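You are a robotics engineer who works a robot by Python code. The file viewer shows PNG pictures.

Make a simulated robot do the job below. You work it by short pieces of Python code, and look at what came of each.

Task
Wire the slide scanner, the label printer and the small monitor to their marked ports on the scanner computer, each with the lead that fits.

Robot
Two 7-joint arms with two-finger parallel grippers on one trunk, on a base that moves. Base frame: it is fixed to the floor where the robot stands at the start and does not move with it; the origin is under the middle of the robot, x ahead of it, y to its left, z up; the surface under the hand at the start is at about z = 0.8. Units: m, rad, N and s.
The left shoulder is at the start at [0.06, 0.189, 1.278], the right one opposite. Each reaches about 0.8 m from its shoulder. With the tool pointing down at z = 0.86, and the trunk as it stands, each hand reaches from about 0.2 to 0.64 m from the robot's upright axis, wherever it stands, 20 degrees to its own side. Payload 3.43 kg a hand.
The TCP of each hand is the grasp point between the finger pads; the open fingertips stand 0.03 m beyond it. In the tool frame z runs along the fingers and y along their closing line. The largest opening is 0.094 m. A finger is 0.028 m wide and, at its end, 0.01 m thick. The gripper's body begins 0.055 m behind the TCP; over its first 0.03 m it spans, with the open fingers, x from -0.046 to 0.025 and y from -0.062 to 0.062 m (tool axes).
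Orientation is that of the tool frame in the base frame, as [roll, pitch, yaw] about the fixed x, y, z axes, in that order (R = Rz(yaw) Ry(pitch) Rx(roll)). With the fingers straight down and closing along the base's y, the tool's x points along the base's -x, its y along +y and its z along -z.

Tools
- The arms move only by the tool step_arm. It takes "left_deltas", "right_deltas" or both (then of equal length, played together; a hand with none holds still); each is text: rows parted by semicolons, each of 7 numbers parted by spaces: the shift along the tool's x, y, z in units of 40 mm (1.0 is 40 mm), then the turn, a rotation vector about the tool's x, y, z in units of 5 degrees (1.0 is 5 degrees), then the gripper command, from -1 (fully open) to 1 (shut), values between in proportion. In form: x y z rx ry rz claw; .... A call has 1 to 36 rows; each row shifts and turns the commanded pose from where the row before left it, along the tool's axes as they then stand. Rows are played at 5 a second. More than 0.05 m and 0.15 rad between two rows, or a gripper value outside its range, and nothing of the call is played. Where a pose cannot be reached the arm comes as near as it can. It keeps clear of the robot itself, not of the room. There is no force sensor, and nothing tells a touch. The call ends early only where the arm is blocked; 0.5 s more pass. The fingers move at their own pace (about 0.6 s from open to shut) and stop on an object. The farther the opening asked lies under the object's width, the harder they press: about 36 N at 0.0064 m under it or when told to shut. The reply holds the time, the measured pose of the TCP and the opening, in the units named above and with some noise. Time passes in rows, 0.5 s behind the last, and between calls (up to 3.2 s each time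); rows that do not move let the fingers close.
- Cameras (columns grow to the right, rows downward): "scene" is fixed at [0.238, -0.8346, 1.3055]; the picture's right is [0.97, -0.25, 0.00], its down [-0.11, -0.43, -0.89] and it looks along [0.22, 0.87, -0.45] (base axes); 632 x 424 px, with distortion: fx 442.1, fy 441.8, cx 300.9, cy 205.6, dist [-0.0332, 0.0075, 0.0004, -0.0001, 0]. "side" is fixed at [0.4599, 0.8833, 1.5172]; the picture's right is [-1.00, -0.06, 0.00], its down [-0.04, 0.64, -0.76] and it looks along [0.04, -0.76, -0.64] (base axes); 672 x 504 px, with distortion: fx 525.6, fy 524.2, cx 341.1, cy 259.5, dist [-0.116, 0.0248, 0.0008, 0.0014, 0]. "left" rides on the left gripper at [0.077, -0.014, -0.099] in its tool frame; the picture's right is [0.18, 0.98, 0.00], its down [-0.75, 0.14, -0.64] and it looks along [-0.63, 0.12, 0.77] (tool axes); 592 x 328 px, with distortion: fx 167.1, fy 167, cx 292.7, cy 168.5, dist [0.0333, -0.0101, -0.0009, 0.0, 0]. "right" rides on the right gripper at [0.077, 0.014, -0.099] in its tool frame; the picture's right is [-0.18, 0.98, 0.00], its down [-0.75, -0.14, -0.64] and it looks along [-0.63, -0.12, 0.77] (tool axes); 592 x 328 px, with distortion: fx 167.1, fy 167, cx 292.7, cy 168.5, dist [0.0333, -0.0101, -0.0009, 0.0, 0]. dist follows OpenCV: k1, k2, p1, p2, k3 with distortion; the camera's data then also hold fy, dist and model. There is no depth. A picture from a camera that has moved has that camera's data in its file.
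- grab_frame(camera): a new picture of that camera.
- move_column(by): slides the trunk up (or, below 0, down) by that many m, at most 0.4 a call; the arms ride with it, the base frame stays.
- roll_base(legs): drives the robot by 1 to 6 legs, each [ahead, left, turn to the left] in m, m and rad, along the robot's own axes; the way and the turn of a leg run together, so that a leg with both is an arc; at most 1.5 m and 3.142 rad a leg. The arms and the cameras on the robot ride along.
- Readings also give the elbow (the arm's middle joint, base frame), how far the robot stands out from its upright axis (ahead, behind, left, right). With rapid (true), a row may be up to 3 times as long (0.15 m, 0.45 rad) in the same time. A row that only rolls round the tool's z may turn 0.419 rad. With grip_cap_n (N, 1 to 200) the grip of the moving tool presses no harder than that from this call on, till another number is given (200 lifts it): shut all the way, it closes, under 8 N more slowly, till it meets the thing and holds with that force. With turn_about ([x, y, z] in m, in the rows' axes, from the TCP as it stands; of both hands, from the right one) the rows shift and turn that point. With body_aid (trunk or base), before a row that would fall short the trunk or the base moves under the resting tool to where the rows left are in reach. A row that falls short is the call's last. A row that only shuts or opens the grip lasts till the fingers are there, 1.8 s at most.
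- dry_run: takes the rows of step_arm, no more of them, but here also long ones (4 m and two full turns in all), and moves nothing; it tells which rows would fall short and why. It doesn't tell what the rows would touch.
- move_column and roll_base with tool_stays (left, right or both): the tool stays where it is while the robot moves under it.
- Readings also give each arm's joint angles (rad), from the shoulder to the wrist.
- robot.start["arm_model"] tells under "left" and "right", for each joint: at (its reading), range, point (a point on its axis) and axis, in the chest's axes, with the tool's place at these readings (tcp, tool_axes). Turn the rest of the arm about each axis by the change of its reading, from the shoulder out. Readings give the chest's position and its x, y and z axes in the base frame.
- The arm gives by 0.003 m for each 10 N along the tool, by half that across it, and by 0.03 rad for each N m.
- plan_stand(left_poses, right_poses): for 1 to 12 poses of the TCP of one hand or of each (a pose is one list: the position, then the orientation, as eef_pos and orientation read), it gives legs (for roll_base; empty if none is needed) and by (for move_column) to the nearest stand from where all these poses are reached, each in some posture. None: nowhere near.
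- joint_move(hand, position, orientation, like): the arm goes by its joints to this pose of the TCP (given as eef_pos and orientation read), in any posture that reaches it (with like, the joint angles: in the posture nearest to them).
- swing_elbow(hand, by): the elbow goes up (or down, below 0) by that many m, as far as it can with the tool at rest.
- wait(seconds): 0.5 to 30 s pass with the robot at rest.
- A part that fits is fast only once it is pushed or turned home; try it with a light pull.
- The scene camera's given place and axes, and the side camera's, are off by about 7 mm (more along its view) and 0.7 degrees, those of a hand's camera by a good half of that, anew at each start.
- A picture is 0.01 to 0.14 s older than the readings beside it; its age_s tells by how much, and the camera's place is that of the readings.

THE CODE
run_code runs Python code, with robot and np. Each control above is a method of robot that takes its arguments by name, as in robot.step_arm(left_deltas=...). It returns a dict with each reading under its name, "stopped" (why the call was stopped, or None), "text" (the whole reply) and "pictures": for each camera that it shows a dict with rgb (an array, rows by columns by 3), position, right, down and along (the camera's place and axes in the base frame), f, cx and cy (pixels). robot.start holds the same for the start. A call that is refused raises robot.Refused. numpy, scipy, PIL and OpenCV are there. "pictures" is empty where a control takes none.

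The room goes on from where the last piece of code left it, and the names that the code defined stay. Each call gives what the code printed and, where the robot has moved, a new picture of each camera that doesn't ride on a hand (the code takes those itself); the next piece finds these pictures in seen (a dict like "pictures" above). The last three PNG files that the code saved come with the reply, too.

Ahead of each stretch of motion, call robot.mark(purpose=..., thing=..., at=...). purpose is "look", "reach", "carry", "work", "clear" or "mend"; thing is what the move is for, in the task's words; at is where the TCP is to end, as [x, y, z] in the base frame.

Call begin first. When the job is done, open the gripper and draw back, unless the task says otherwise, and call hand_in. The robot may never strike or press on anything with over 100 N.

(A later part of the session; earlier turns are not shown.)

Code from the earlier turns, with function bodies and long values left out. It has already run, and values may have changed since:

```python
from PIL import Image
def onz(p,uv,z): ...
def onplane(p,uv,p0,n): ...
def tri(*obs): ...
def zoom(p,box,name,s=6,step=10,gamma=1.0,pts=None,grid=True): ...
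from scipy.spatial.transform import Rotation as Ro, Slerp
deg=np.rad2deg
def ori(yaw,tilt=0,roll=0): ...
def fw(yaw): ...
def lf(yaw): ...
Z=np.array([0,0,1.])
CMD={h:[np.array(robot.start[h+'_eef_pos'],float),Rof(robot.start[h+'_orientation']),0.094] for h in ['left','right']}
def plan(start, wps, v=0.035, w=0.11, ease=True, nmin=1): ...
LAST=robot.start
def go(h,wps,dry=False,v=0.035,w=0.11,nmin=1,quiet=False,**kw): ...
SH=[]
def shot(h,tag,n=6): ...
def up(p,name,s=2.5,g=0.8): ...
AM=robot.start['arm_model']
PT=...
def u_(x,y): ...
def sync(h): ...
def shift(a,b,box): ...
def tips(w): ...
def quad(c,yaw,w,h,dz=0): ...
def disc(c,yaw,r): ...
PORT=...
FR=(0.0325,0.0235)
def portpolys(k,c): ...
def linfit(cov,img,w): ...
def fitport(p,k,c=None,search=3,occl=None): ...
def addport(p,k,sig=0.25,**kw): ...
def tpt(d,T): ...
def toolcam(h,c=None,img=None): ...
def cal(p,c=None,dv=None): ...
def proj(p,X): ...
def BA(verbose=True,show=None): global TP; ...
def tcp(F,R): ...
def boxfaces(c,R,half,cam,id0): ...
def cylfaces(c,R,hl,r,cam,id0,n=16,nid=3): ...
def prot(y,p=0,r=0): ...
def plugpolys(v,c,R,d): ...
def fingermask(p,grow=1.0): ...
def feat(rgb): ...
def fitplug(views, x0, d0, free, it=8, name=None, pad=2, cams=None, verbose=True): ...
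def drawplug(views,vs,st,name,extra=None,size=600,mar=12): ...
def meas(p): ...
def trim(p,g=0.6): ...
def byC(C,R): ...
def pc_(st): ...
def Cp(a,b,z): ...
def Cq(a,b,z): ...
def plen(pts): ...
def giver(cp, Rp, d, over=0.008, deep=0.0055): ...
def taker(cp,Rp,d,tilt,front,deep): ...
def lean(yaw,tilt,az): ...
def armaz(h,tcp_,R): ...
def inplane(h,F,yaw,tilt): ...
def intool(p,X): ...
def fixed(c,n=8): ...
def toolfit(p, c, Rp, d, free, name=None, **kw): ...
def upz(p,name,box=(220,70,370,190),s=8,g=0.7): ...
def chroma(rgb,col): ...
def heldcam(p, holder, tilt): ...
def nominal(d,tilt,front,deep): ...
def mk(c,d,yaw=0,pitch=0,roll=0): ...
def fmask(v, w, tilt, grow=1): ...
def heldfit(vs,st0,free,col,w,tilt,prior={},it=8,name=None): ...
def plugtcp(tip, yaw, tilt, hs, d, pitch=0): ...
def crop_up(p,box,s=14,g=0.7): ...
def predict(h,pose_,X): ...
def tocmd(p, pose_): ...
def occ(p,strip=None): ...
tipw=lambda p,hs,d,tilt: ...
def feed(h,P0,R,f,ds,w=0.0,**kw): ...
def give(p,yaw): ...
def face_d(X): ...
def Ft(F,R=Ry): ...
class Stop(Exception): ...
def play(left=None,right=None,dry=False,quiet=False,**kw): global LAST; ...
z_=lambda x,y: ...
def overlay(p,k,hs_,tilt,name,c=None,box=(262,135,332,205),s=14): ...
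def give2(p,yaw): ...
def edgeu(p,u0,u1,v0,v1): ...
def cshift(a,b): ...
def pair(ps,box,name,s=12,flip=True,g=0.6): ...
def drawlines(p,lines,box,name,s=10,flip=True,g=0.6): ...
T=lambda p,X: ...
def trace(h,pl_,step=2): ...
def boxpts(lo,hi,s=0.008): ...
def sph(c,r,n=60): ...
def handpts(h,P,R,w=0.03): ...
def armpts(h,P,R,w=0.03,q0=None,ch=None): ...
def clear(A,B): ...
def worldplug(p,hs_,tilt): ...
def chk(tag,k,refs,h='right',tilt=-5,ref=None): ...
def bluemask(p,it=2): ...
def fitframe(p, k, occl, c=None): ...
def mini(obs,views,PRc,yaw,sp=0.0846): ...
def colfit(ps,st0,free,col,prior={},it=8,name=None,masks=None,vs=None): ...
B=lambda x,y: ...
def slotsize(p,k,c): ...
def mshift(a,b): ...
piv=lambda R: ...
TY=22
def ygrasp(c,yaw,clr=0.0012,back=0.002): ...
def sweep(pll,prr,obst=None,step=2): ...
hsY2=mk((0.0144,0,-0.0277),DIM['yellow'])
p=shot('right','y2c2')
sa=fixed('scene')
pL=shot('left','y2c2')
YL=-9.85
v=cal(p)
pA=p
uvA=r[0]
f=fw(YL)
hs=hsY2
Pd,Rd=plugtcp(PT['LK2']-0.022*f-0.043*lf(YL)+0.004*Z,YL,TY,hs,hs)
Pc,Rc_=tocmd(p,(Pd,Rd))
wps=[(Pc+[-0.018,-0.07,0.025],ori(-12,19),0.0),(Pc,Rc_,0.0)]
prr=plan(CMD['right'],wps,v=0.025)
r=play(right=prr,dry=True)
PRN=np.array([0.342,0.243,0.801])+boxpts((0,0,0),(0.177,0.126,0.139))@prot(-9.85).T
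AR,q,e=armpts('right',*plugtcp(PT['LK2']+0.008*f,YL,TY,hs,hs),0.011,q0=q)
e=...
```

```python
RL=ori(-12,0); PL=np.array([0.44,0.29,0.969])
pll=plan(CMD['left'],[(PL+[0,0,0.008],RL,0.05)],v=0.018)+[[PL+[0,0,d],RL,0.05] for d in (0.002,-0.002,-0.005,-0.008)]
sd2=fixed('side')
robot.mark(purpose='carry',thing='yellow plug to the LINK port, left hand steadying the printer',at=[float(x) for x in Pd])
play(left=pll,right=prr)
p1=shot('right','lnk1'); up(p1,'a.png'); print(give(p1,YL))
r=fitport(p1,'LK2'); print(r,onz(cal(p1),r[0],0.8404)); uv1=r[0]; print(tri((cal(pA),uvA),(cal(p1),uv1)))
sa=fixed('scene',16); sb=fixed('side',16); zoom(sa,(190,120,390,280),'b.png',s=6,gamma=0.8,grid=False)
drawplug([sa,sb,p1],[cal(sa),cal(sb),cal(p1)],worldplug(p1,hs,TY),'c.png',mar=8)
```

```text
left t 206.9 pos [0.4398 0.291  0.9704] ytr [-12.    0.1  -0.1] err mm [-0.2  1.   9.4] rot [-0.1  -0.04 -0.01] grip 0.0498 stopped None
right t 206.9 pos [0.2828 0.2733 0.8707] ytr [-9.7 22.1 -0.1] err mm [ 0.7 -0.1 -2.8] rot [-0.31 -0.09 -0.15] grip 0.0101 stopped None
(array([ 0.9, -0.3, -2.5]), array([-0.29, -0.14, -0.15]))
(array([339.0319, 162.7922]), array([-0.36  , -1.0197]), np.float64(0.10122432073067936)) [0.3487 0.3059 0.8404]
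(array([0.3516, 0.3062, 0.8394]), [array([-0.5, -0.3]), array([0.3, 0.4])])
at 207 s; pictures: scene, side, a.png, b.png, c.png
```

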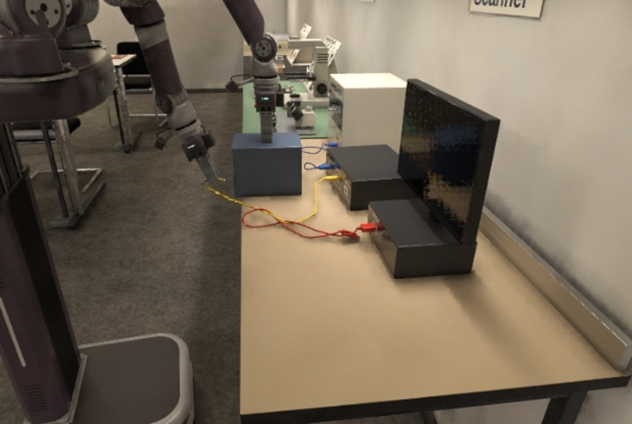

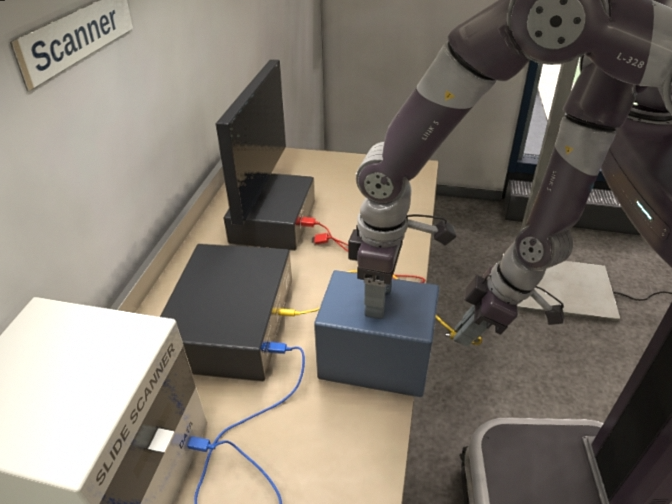

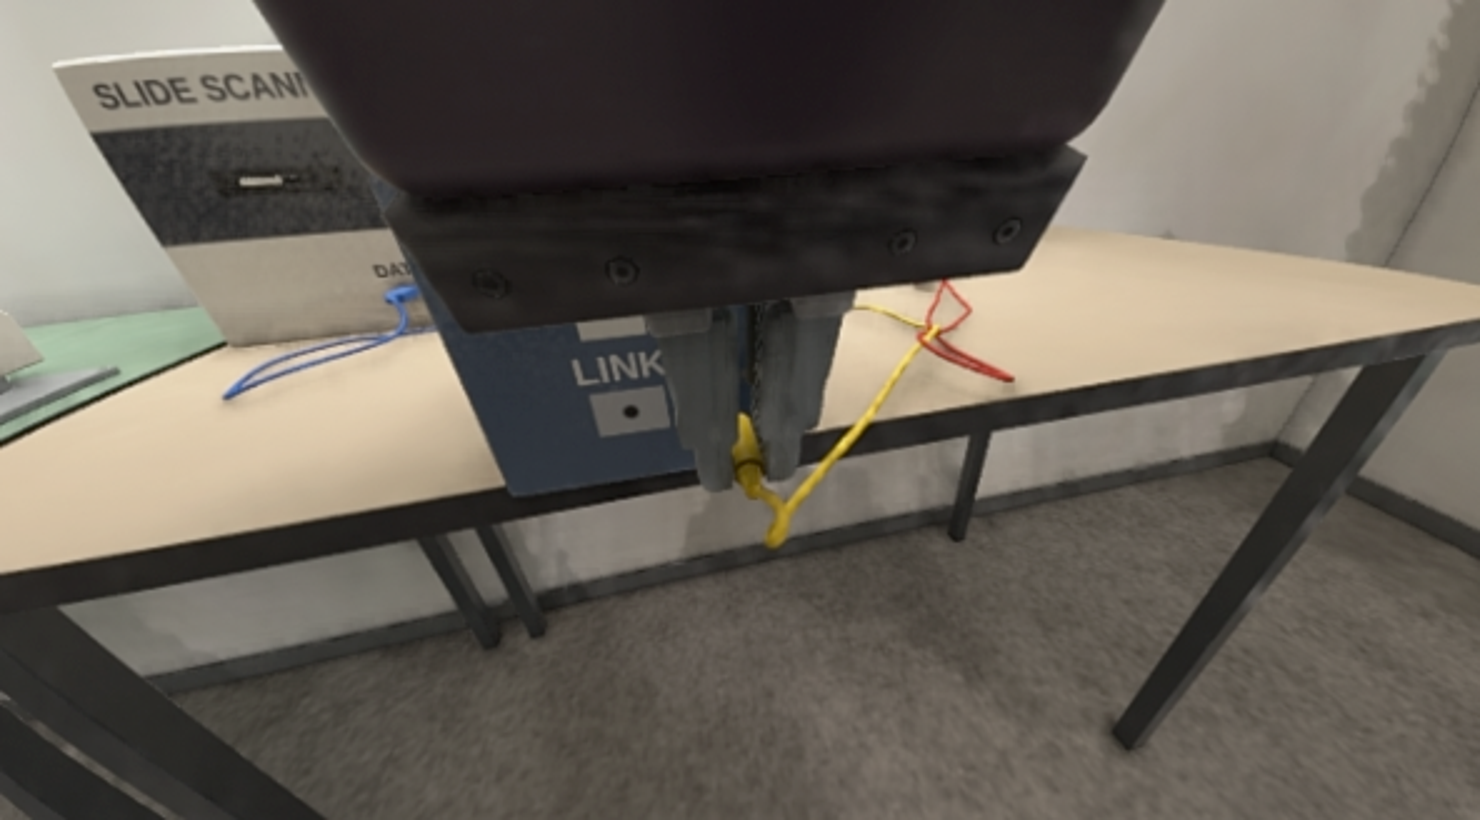

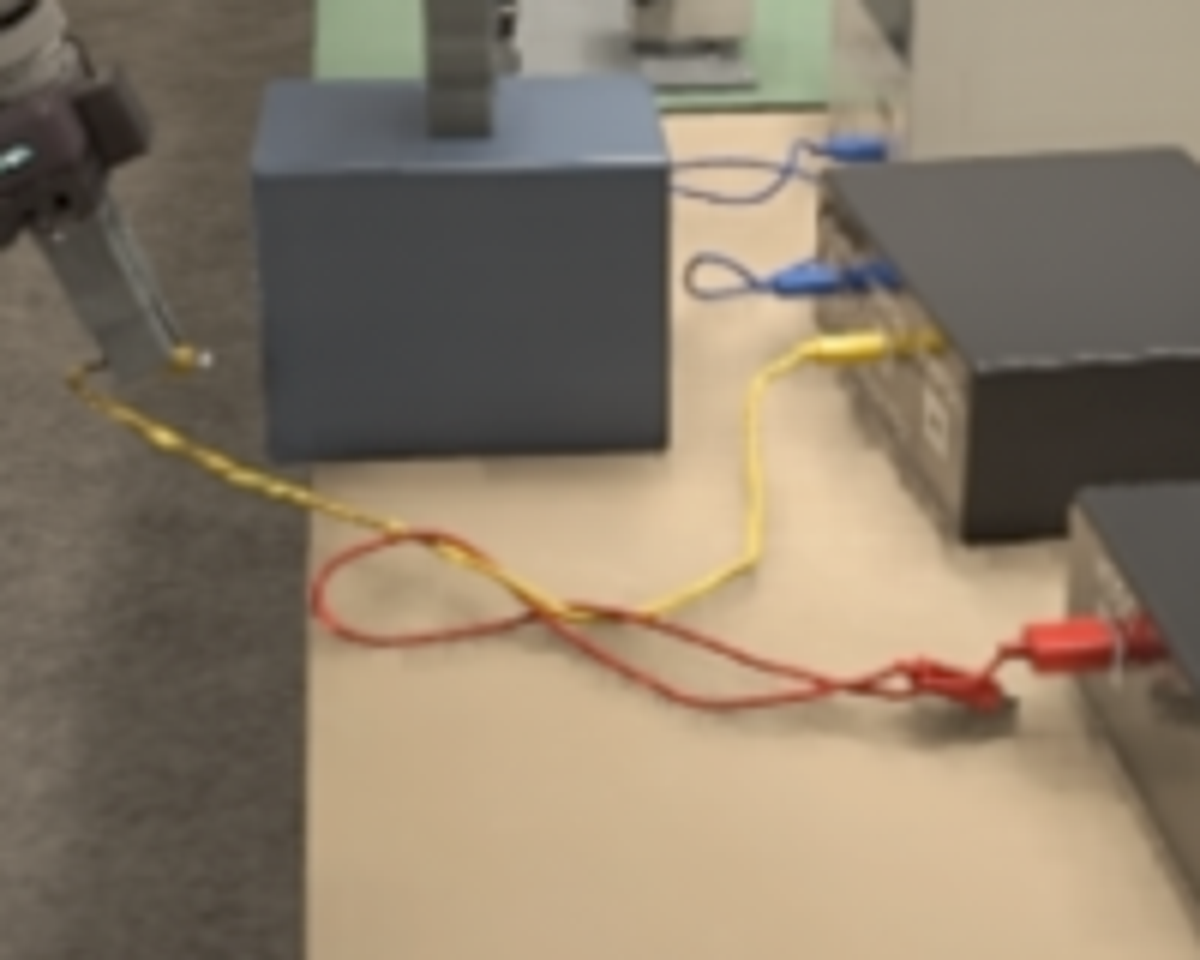

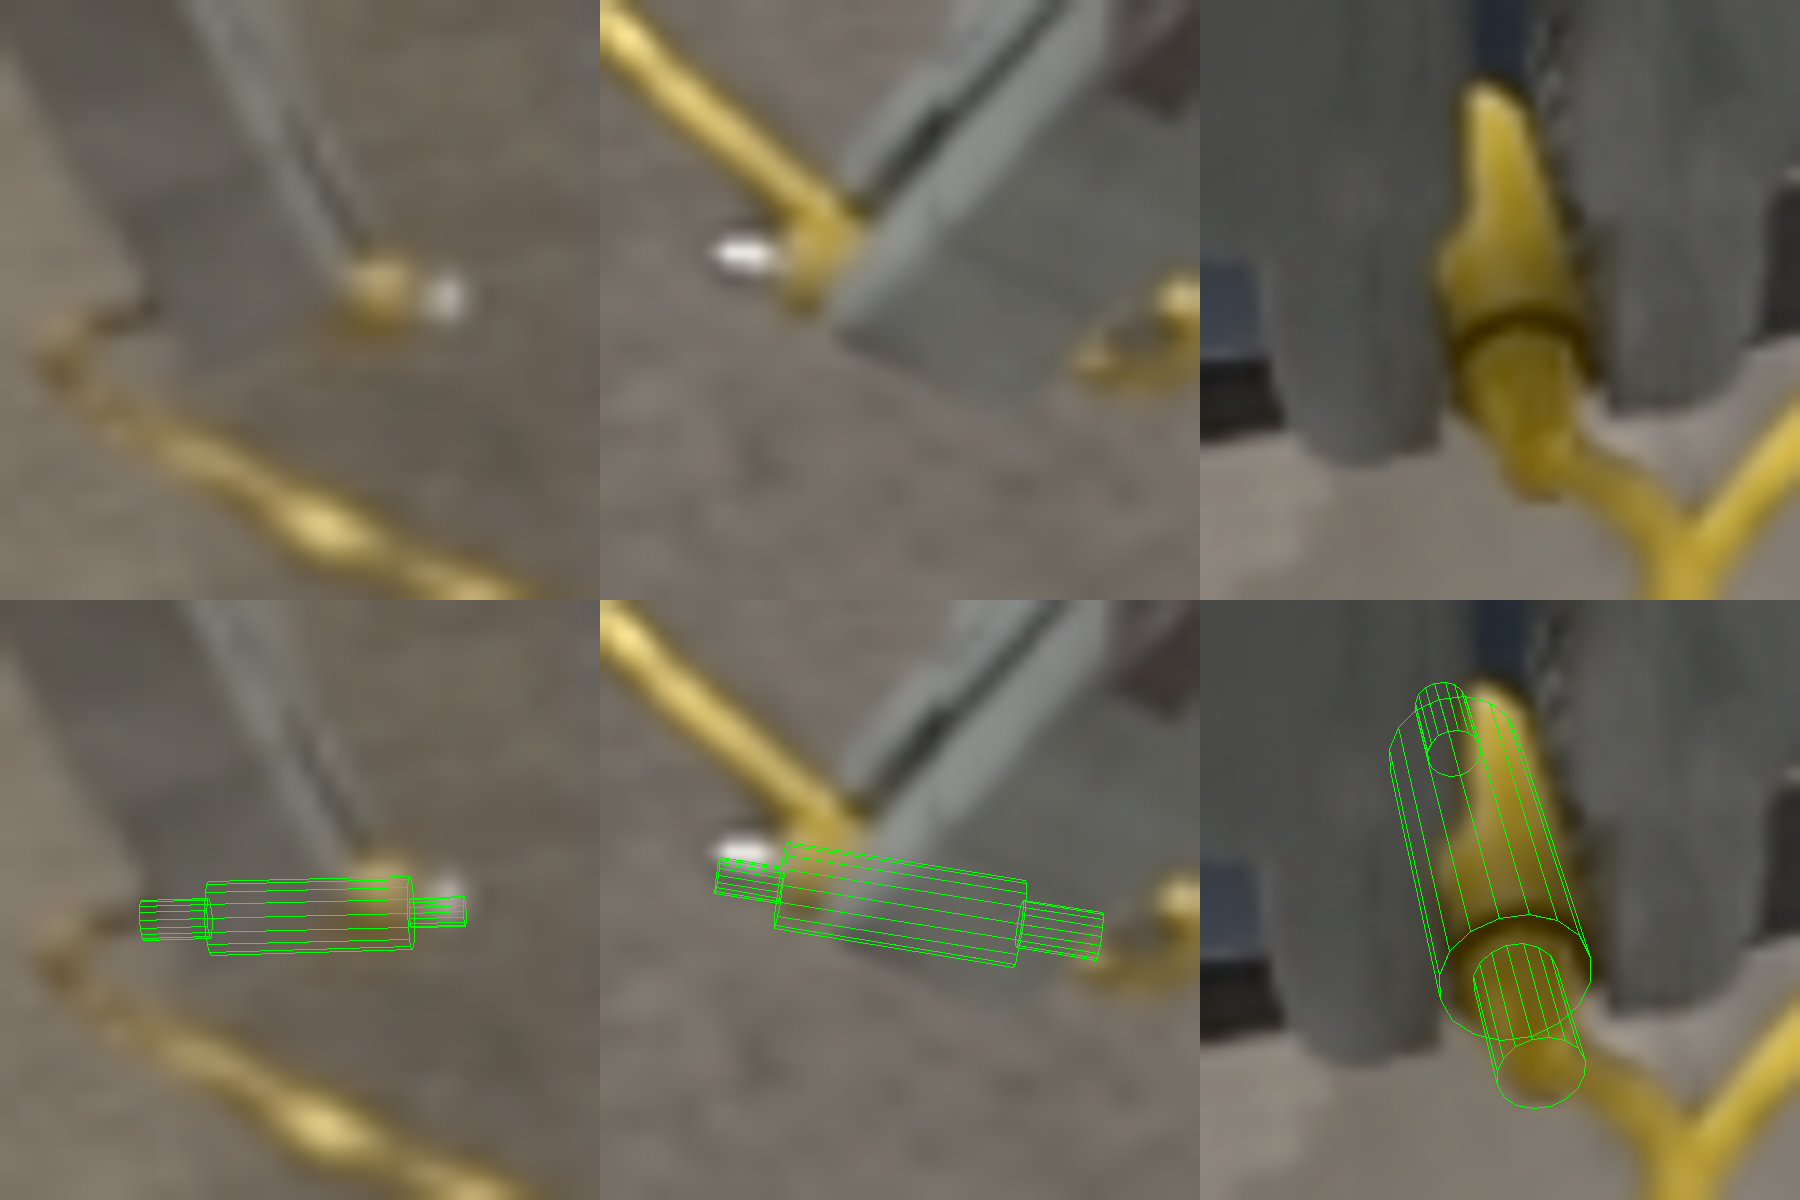

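```python
import inspect
S={p['tag']:p for p in SH}
p1b=shot('right','lnk1b',n=10); sc=fixed('scene'); sd=fixed('side')
Image.fromarray(np.vstack([np.pad(sc['rgb'],((0,0),(0,40),(0,0))),sd['rgb']])).resize((1008,1392),Image.BICUBIC).save('a.png')
up(p1b,'b.png')
pair([S['y2pre'],S['y2grip'],p1b],(272,140,322,205),'c.png',s=10)
print(LAST['text'])
print(give(p1b,YL), tipw(p1b,hs,hs,TY))
```

```text
clock: 206.9
left_eef_pos: [0.4398, 0.291, 0.9704]
left_orientation: [-3.14, 0.001, 2.932]
left_grip_width: 0.0498
left_joint angles: [-0.262, 1.058, 0.056, 1.51, 0.0, 0.52, 0.052]
left_elbow: [0.2848, 0.3324, 1.3922]
right_eef_pos: [0.2828, 0.2733, 0.8707]
right_orientation: [-3.139, 0.385, 2.973]
right_grip_width: 0.0101
right_joint angles: [-0.876, 0.635, 1.295, 0.962, -1.421, 0.335, 2.424]
right_elbow: [0.1451, 0.2115, 1.3145]
left joints allow a turn about the tool's z of: [2.967, -2.967]
right joints allow a turn about the tool's z of: [1.047, -2.618]
trunk travel left (down, up): [-0.85, 0.14]
robot x, y, heading: [-0.0642, 0.2229, 0.003]
stands out: [0.553, 0.247, 0.27, 0.281]
chest position: [-0.0643, 0.2218, 1.2751]
chest axes: [[1.0, 0.0008, 0.0014], [-0.0008, 1.0, -0.0004], [-0.0014, 0.0004, 1.0]]
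(array([ 0.9, -0.3, -2.5]), array([-0.29, -0.14, -0.15])) [0.3199 0.2665 0.8433]
at 207 s; pictures: a.png, b.png, c.png
```

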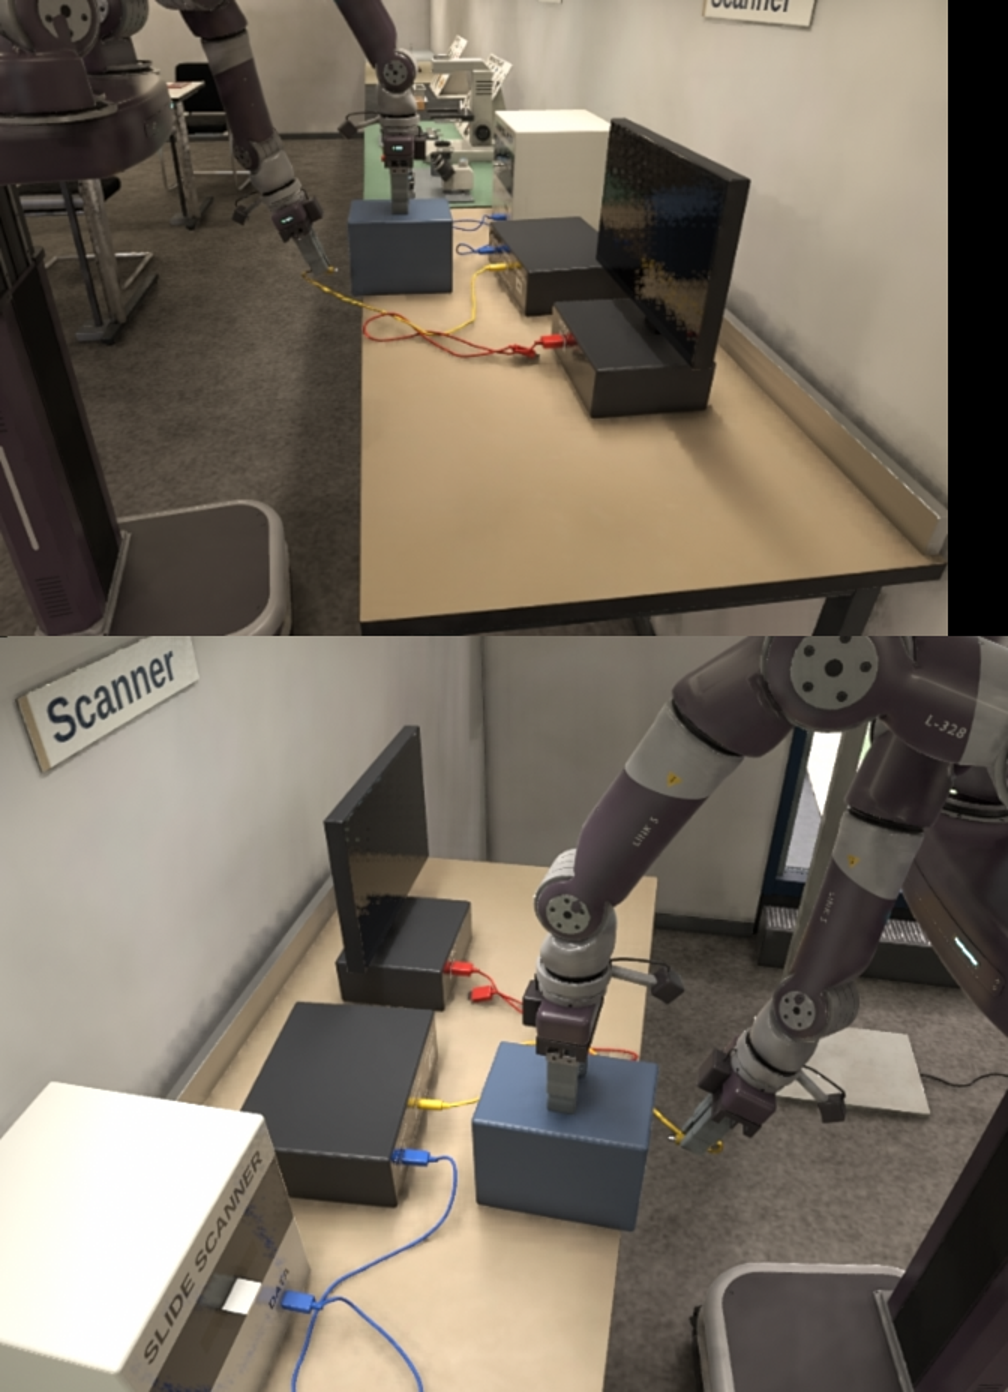

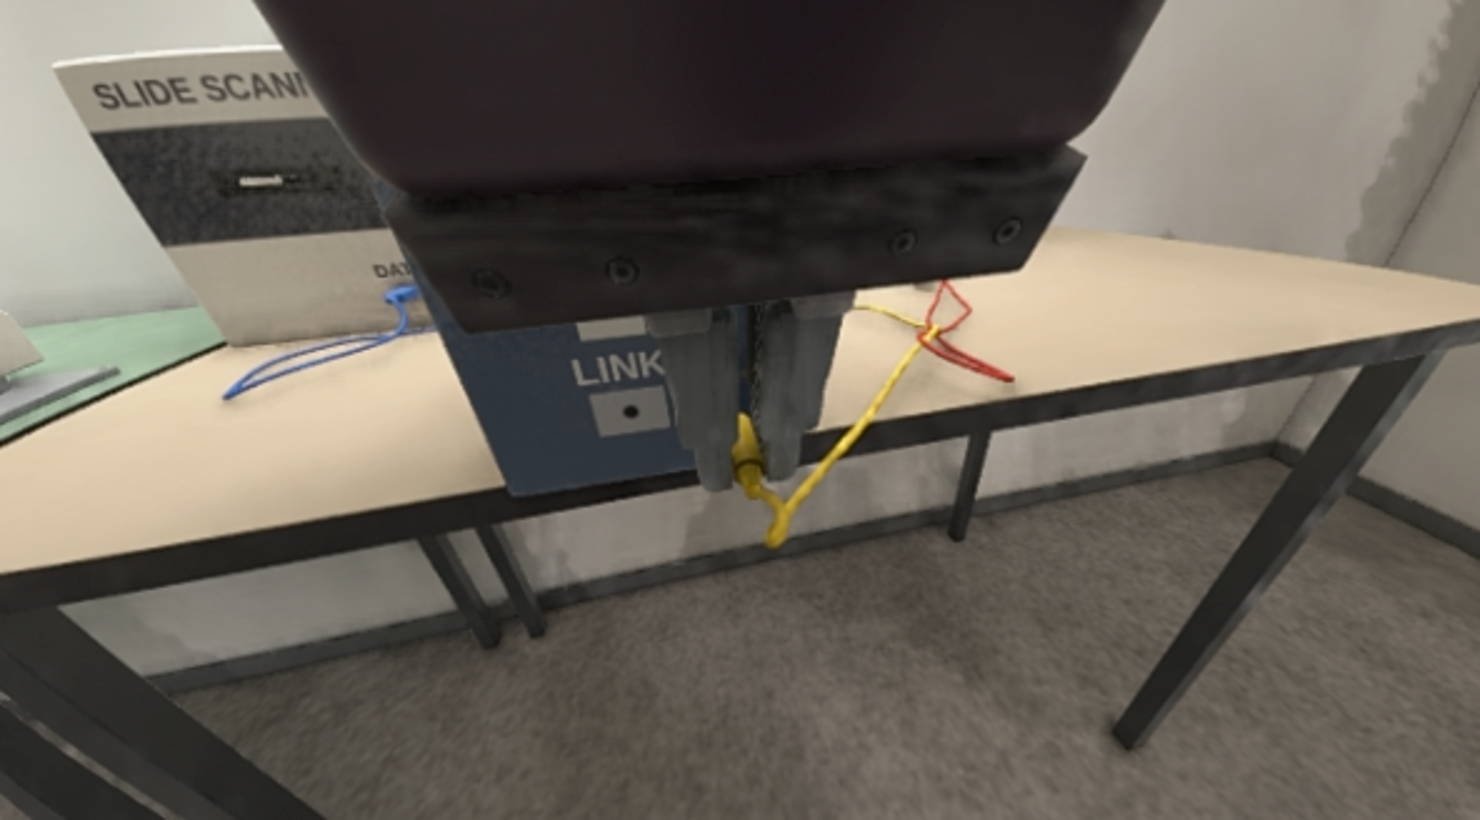

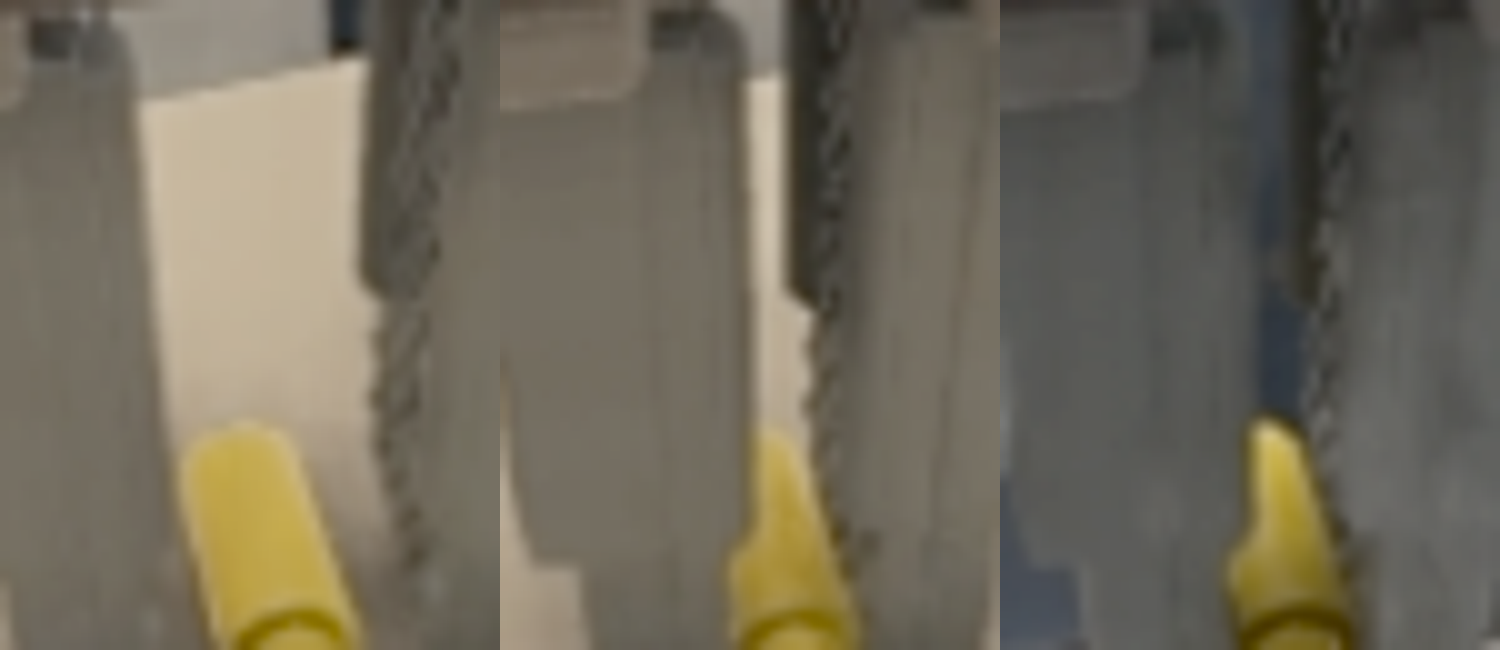

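```python
for tg,p in [('pre',S['y2pre']),('grip',S['y2grip']),('c1',S['y2c1']),('now',p1b)]:
    v=heldcam(p,p,TY); print(tg,p['grip'],end=' ')
    heldfit([v],hs,['x','y','yaw','pitch'],'yellow',p['grip'],TY,prior={'yaw':(0,3),'y':(0,0.002)},name='h_%s.png'%tg)
a=np.hstack([np.array(Image.open('h_%s.png'%t)) for t in ['pre','grip','now']]); Image.fromarray(a).resize((1500,1000)).save('a.png')
pl=shot('left','lnkL'); up(pl,'b.png')
zoom(sd,(435,305,495,355),'c.png',s=18,gamma=0.7)
```

```text
pre 0.0223 {'x': 0.0154, 'y': -0.0001, 'z': -0.0277, 'yaw': 0.9276, 'pitch': -1.0365} sd [0.0004, 0.0001, 0.5312, 0.9832]
grip 0.0101 {'x': 0.0155, 'y': -0.001, 'z': -0.0277, 'yaw': -1.4041, 'pitch': -0.9317} sd [0.0009, 0.0004, 1.215, 2.6114]
c1 0.0101 {'x': 0.015, 'y': -0.0006, 'z': -0.0277, 'yaw': -0.9235, 'pitch': -0.4844} sd [0.001, 0.0005, 1.4087, 2.8838]
now 0.0101 {'x': 0.0152, 'y': -0.0014, 'z': -0.0277, 'yaw': -3.2256, 'pitch': -3.5573} sd [0.0007, 0.0003, 0.9174, 1.9506]
at 207 s; pictures: a.png, b.png, c.png
```

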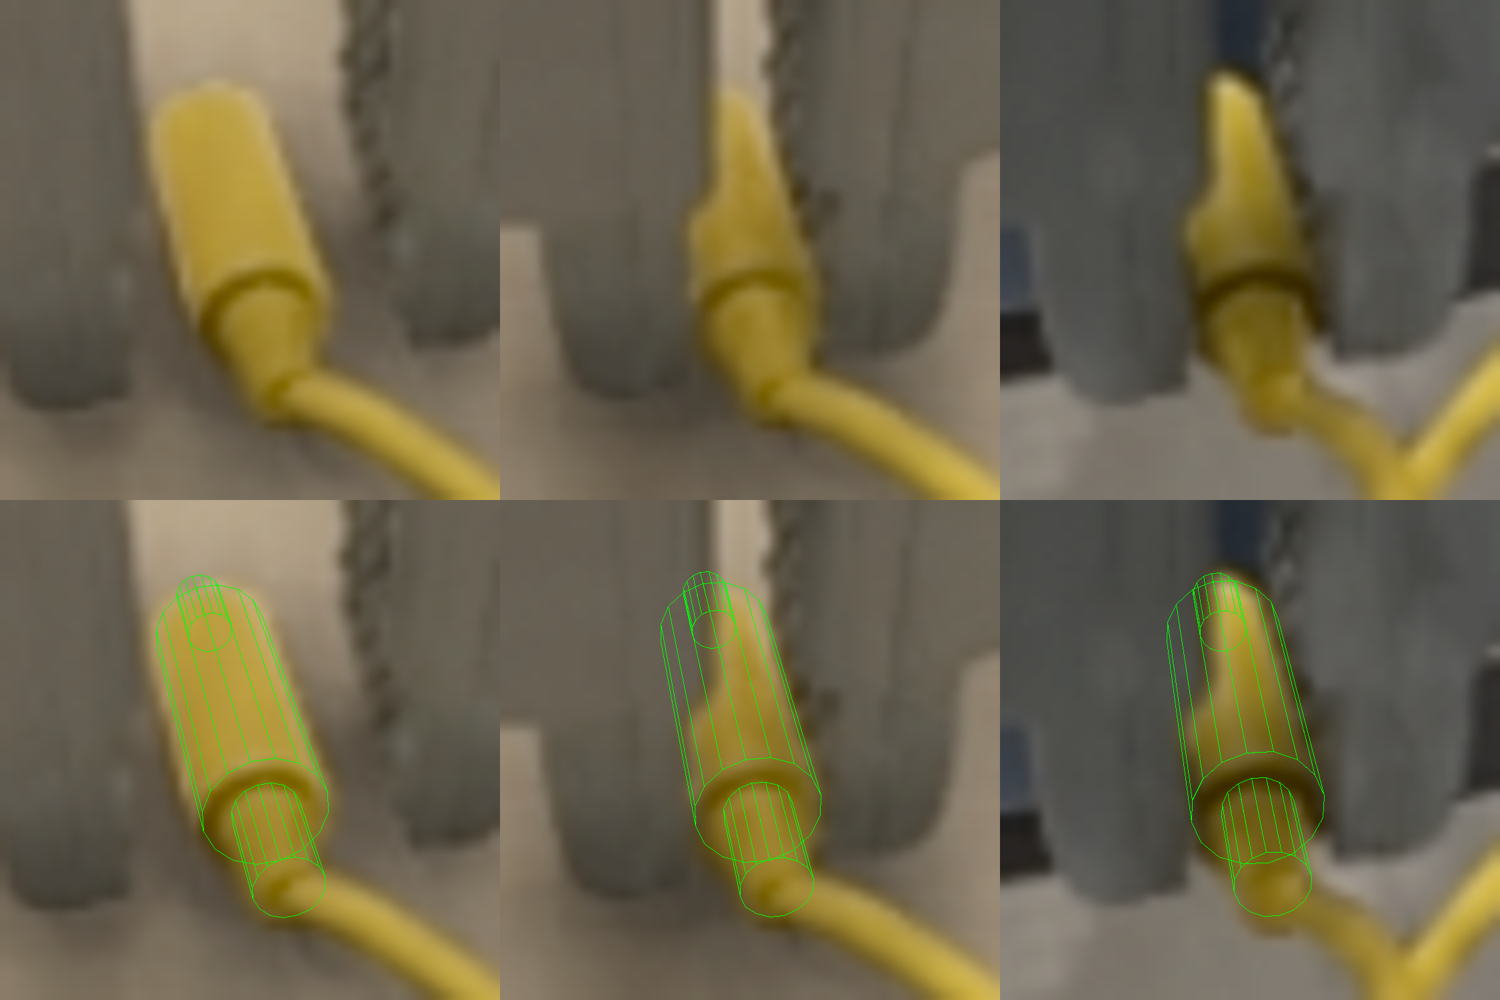

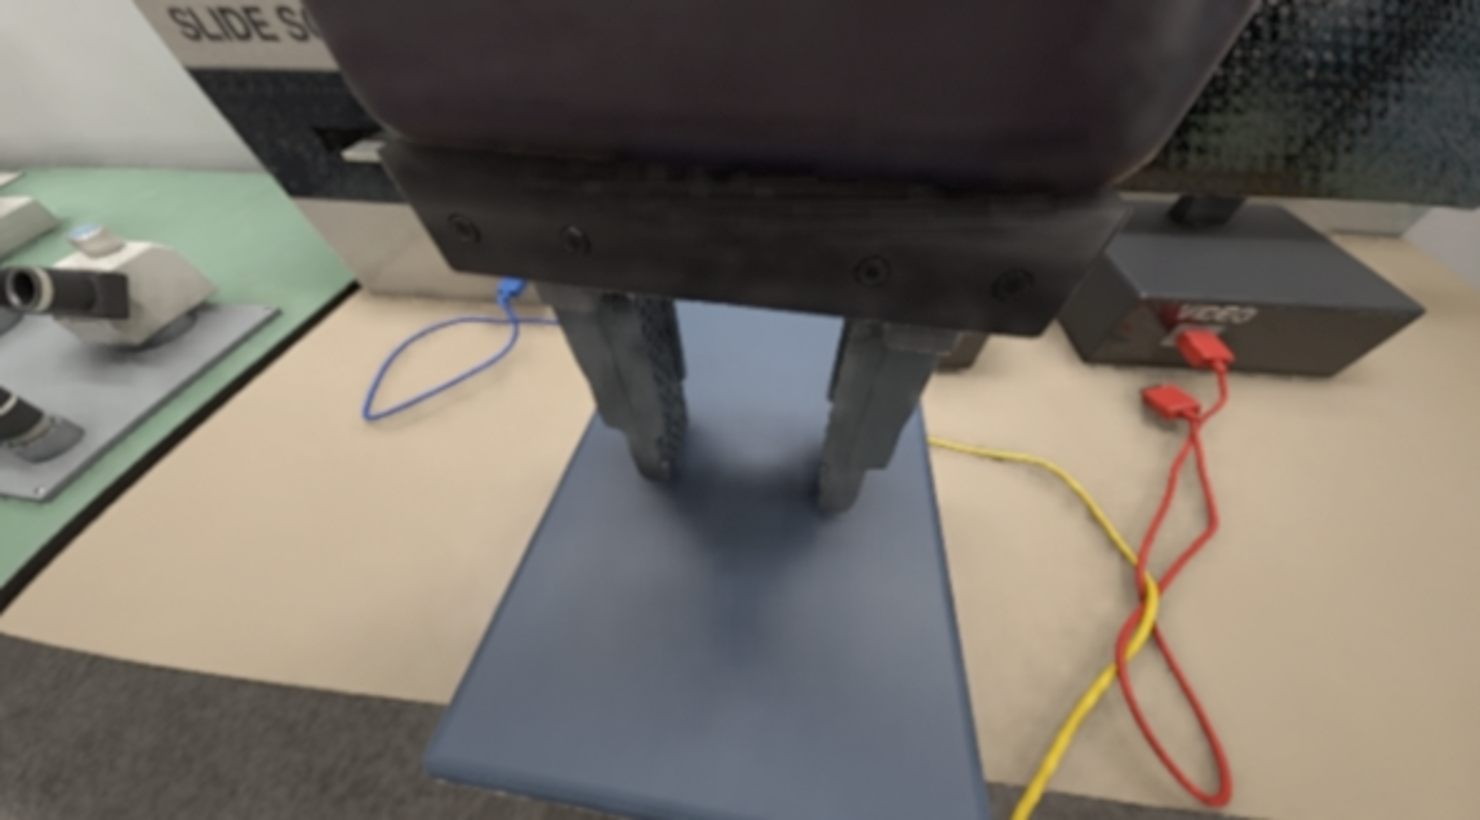

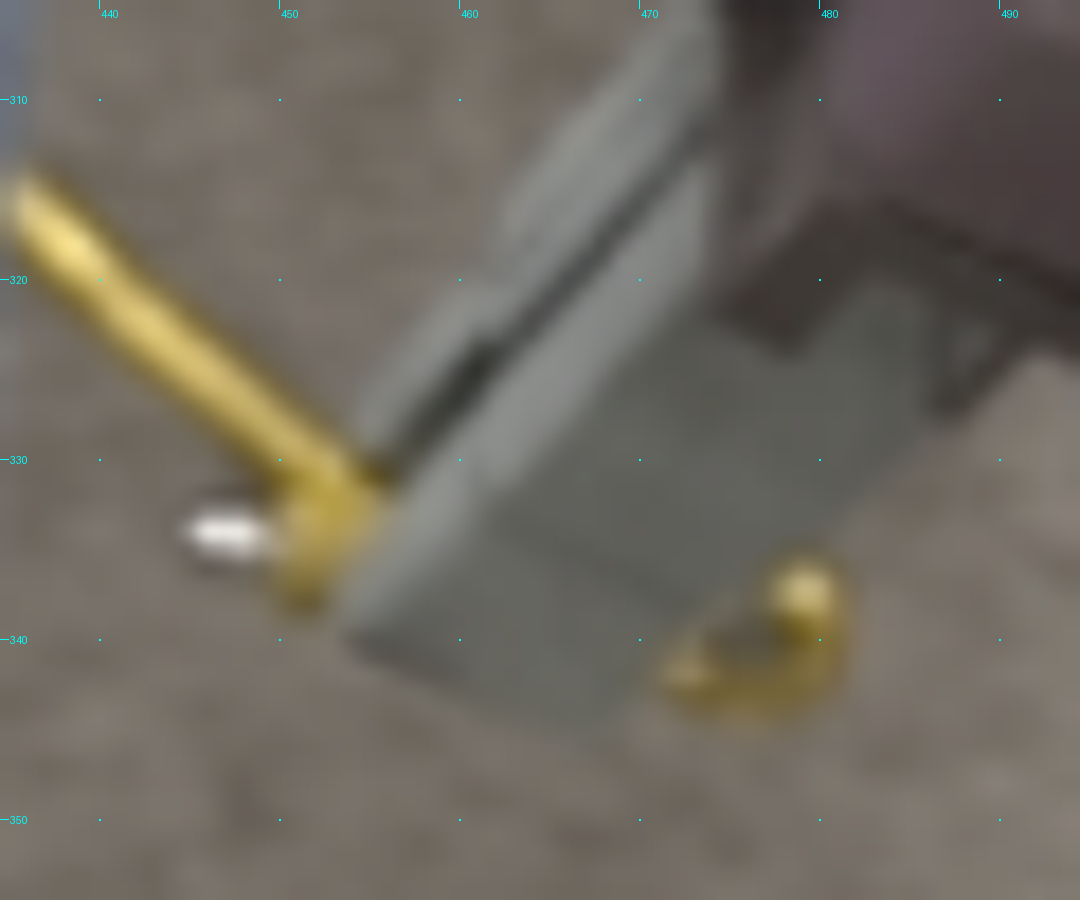

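```python
hs=dict(hs); hs['x']=0.0153
def handlines(p,w):
    T=meas(p);R=p['R'];L=[]
    for s in (1,-1):
        for yy in (w/2,w/2+0.010):
            L.append(([T+R@np.array(a) for a in [(0.014,s*yy,0.008),(0.014,s*yy,0.03),(-0.014,s*yy,0.03),(-0.014,s*yy,0.008)]],(0,255,255)))
    t=tipw(p,hs,hs,TY); ax=R@ori(0,TY).T@prot(hs['yaw'],hs['pitch'],0)[:,0]
    L.append(([t,t-ax*0.008],(255,0,0))); L.append(([t-ax*0.008,t-ax*0.048],(0,255,0)))
    return L
sd=fixed('side',16); sc=fixed('scene',16)
drawlines(sd,handlines(p1b,0.011),(438,315,488,352),'a.png',s=24,flip=False,g=0.7)
u,v=proj(cal(sc),meas(p1b)).astype(int); print(u,v)
drawlines(sc,handlines(p1b,0.011),(u-20,v-12,u+25,v+26),'b.png',s=24,flip=False,g=0.7)
```

```text
209 170
at 207 s; pictures: a.png, b.png
```

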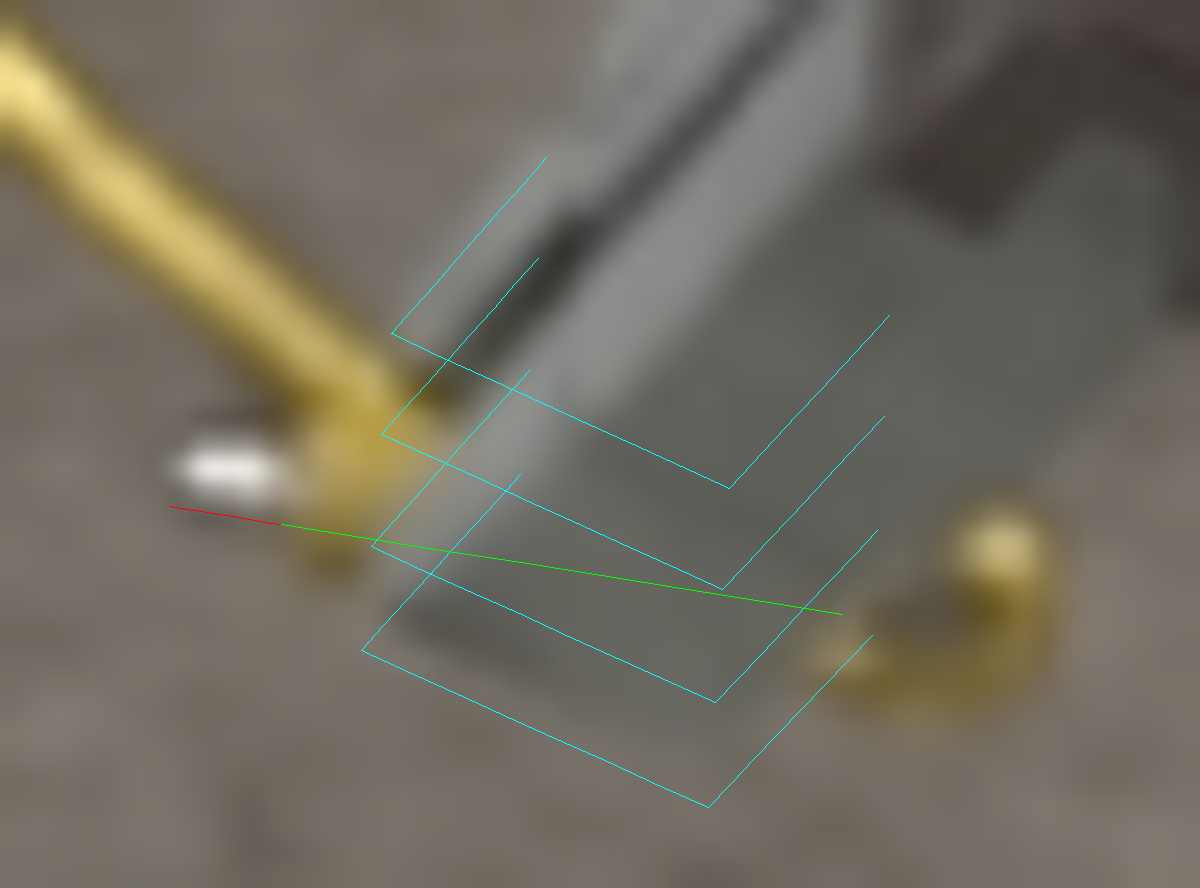

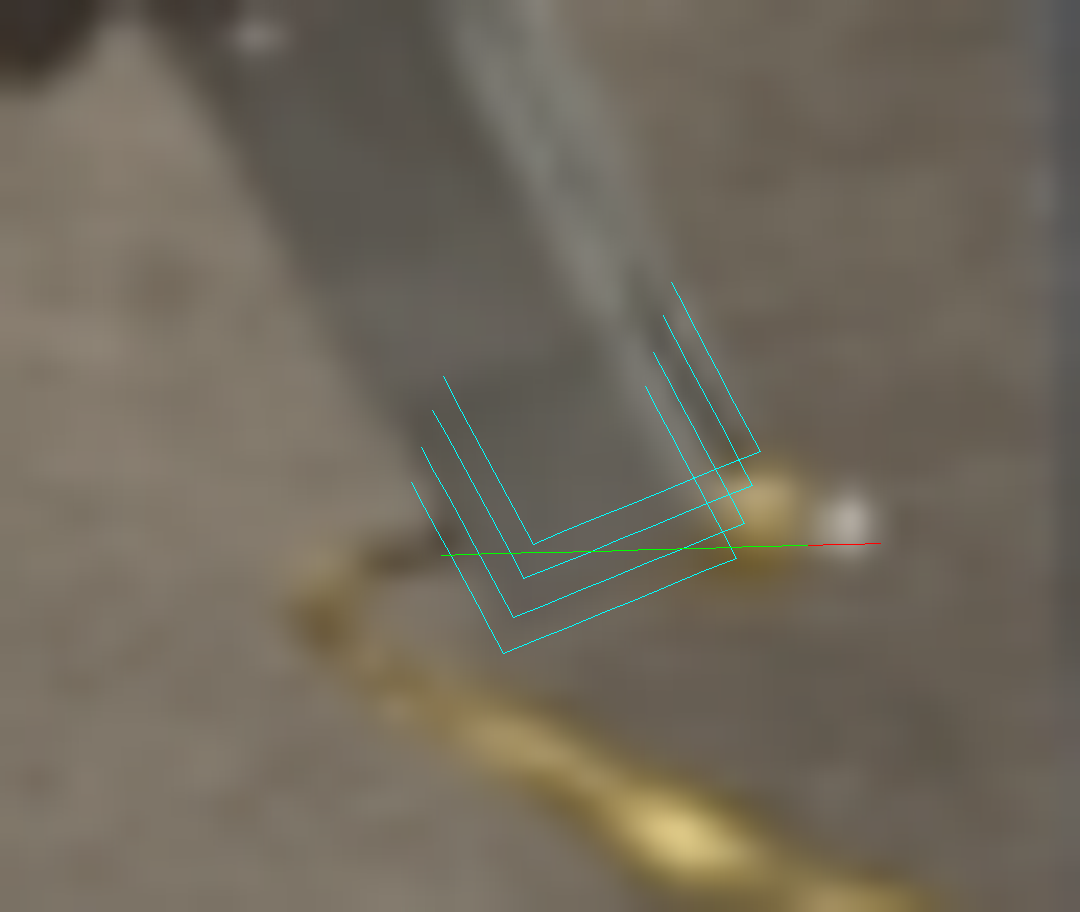

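```python
hs['pitch']=1.5; hs['z']=-0.0276; hs['y']=-0.0003
LK=PT['LK2']; f_=fw(YL); l_=lf(YL)
L=[]
for dx,col in [(0,(255,0,0)),(0.002,(0,255,0))]:
    a=LK+f_*dx
    L.append(([a+l_*0.063+Z*(0.804-a[2]),a+l_*0.063+Z*(0.94-a[2]),a-l_*0.063+Z*(0.94-a[2]),a-l_*0.063+Z*(0.804-a[2])],col))
L.append(([LK-f_*0.004,LK+f_*0.004],(255,255,0)))
drawlines(sd,L,(405,275,465,400),'a.png',s=11,flip=False,g=0.7)
r=fitport(p1b,'LK2'); print(r)
v=cal(p1b)
for dx in (-0.001,0,0.001): 
    X=onplane(v,r[0],LK+f_*dx,f_); print(dx,X,((X-LK)@np.array([f_,l_,Z]).T*1000).round(1))
overlay(p1b,'LK2',hs,TY,'b.png',box=(280,140,372,205),s=10)
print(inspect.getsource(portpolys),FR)
```

```text
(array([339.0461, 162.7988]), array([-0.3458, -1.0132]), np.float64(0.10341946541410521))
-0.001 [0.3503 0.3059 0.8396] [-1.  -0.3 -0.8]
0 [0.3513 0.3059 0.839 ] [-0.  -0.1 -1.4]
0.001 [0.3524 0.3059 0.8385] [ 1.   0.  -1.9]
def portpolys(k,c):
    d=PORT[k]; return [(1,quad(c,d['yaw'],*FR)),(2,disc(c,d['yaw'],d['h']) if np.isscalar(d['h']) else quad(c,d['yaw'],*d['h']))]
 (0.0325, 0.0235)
at 207 s; pictures: a.png, b.png
```

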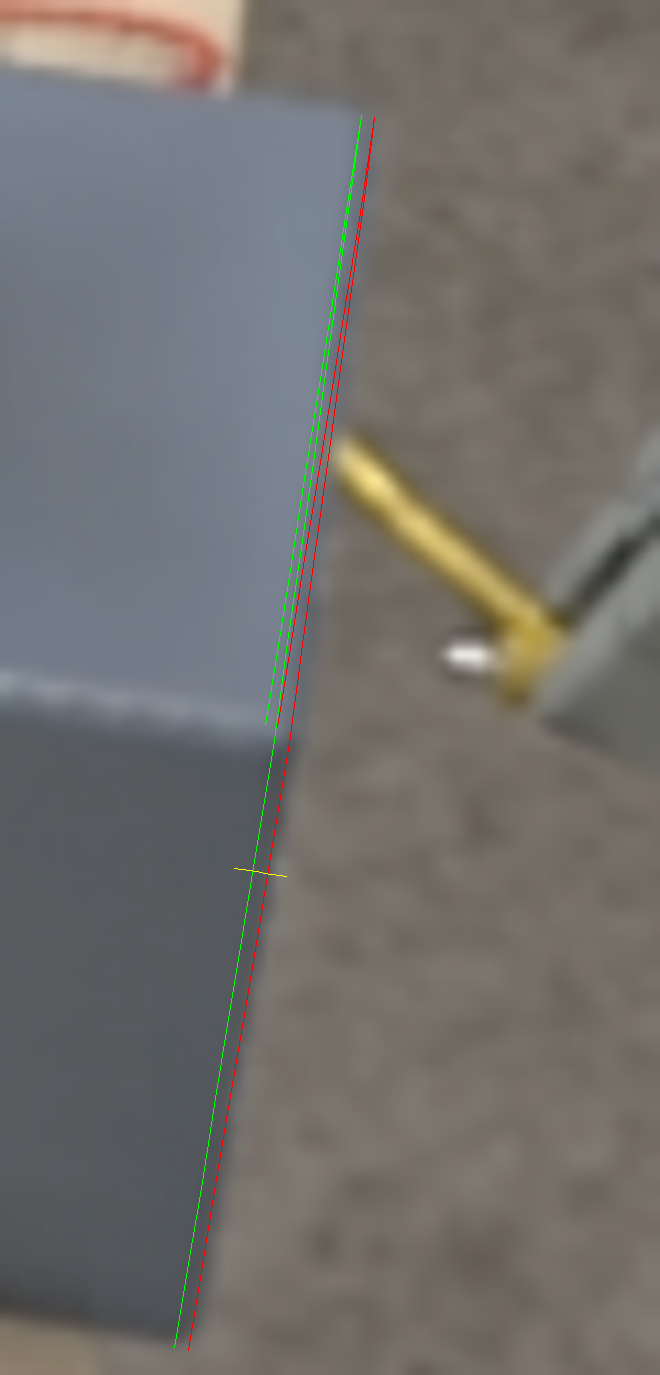

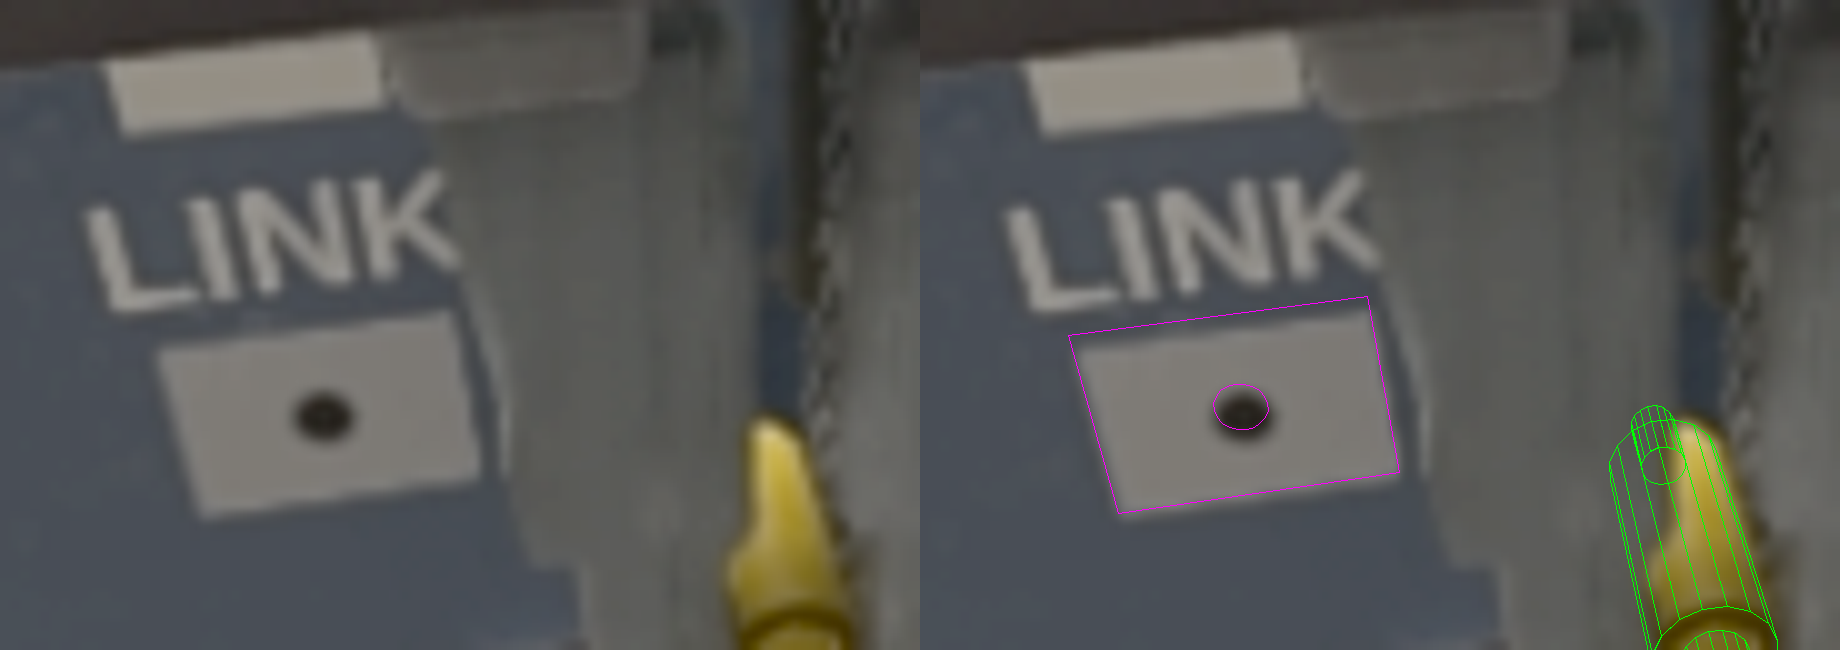

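```python
PT['LK2']=np.array([0.3507,0.3059,0.8394]); LK=PT['LK2']
pose_=plugtcp(LK,YL,TY,hs,hs)
# average the two still readings for the command offset
Pa,Ra=tocmd(p1b,pose_); P0,RI=Pa,Ra
print(P0,pose_[0], deg(Ro.from_matrix(RI@pose_[1].T).as_rotvec()))
print('hand offsets',meas(p1)-meas(p1b))
wps=[[P0-f_*0.012-l_*0.010,RI,0.0],[P0-f_*0.006,RI,0.0]]
print(CMD['right'][2])
go('right',wps,dry=True,v=0.012)
robot.mark(purpose='carry',thing='yellow lead plug to the label printer LINK port',at=list(map(float,P0-f_*0.006)))
go('right',wps,v=0.012)
p2,s2=chk('lnk2','LK2',[],tilt=TY)
overlay(p2,'LK2',hs,TY,'a.png',box=(255,130,345,205),s=10)
zoom(s2,(415,325,475,375),'b.png',s=16,gamma=0.7)
```

```text
[0.3127 0.3132 0.8701] [0.3137 0.3126 0.8674] [0.3103 0.0863 0.1501]
hand offsets [0. 0. 0.]
0.0
every row is in reach
right t 208.8 pos [0.3087 0.3134 0.8676] ytr [-9.8 20.4  0.1] err mm [ 1.9 -0.8 -2.5] rot [-0.21  0.   -0.1 ] grip 0.0101 stopped None
give (array([ 2.1, -0.9, -2.4]), array([-0.21, -0.04, -0.1 ]))
tip rel [-5.  -0.4  0.2]
at 209 s; pictures: scene, side, a.png, b.png
```

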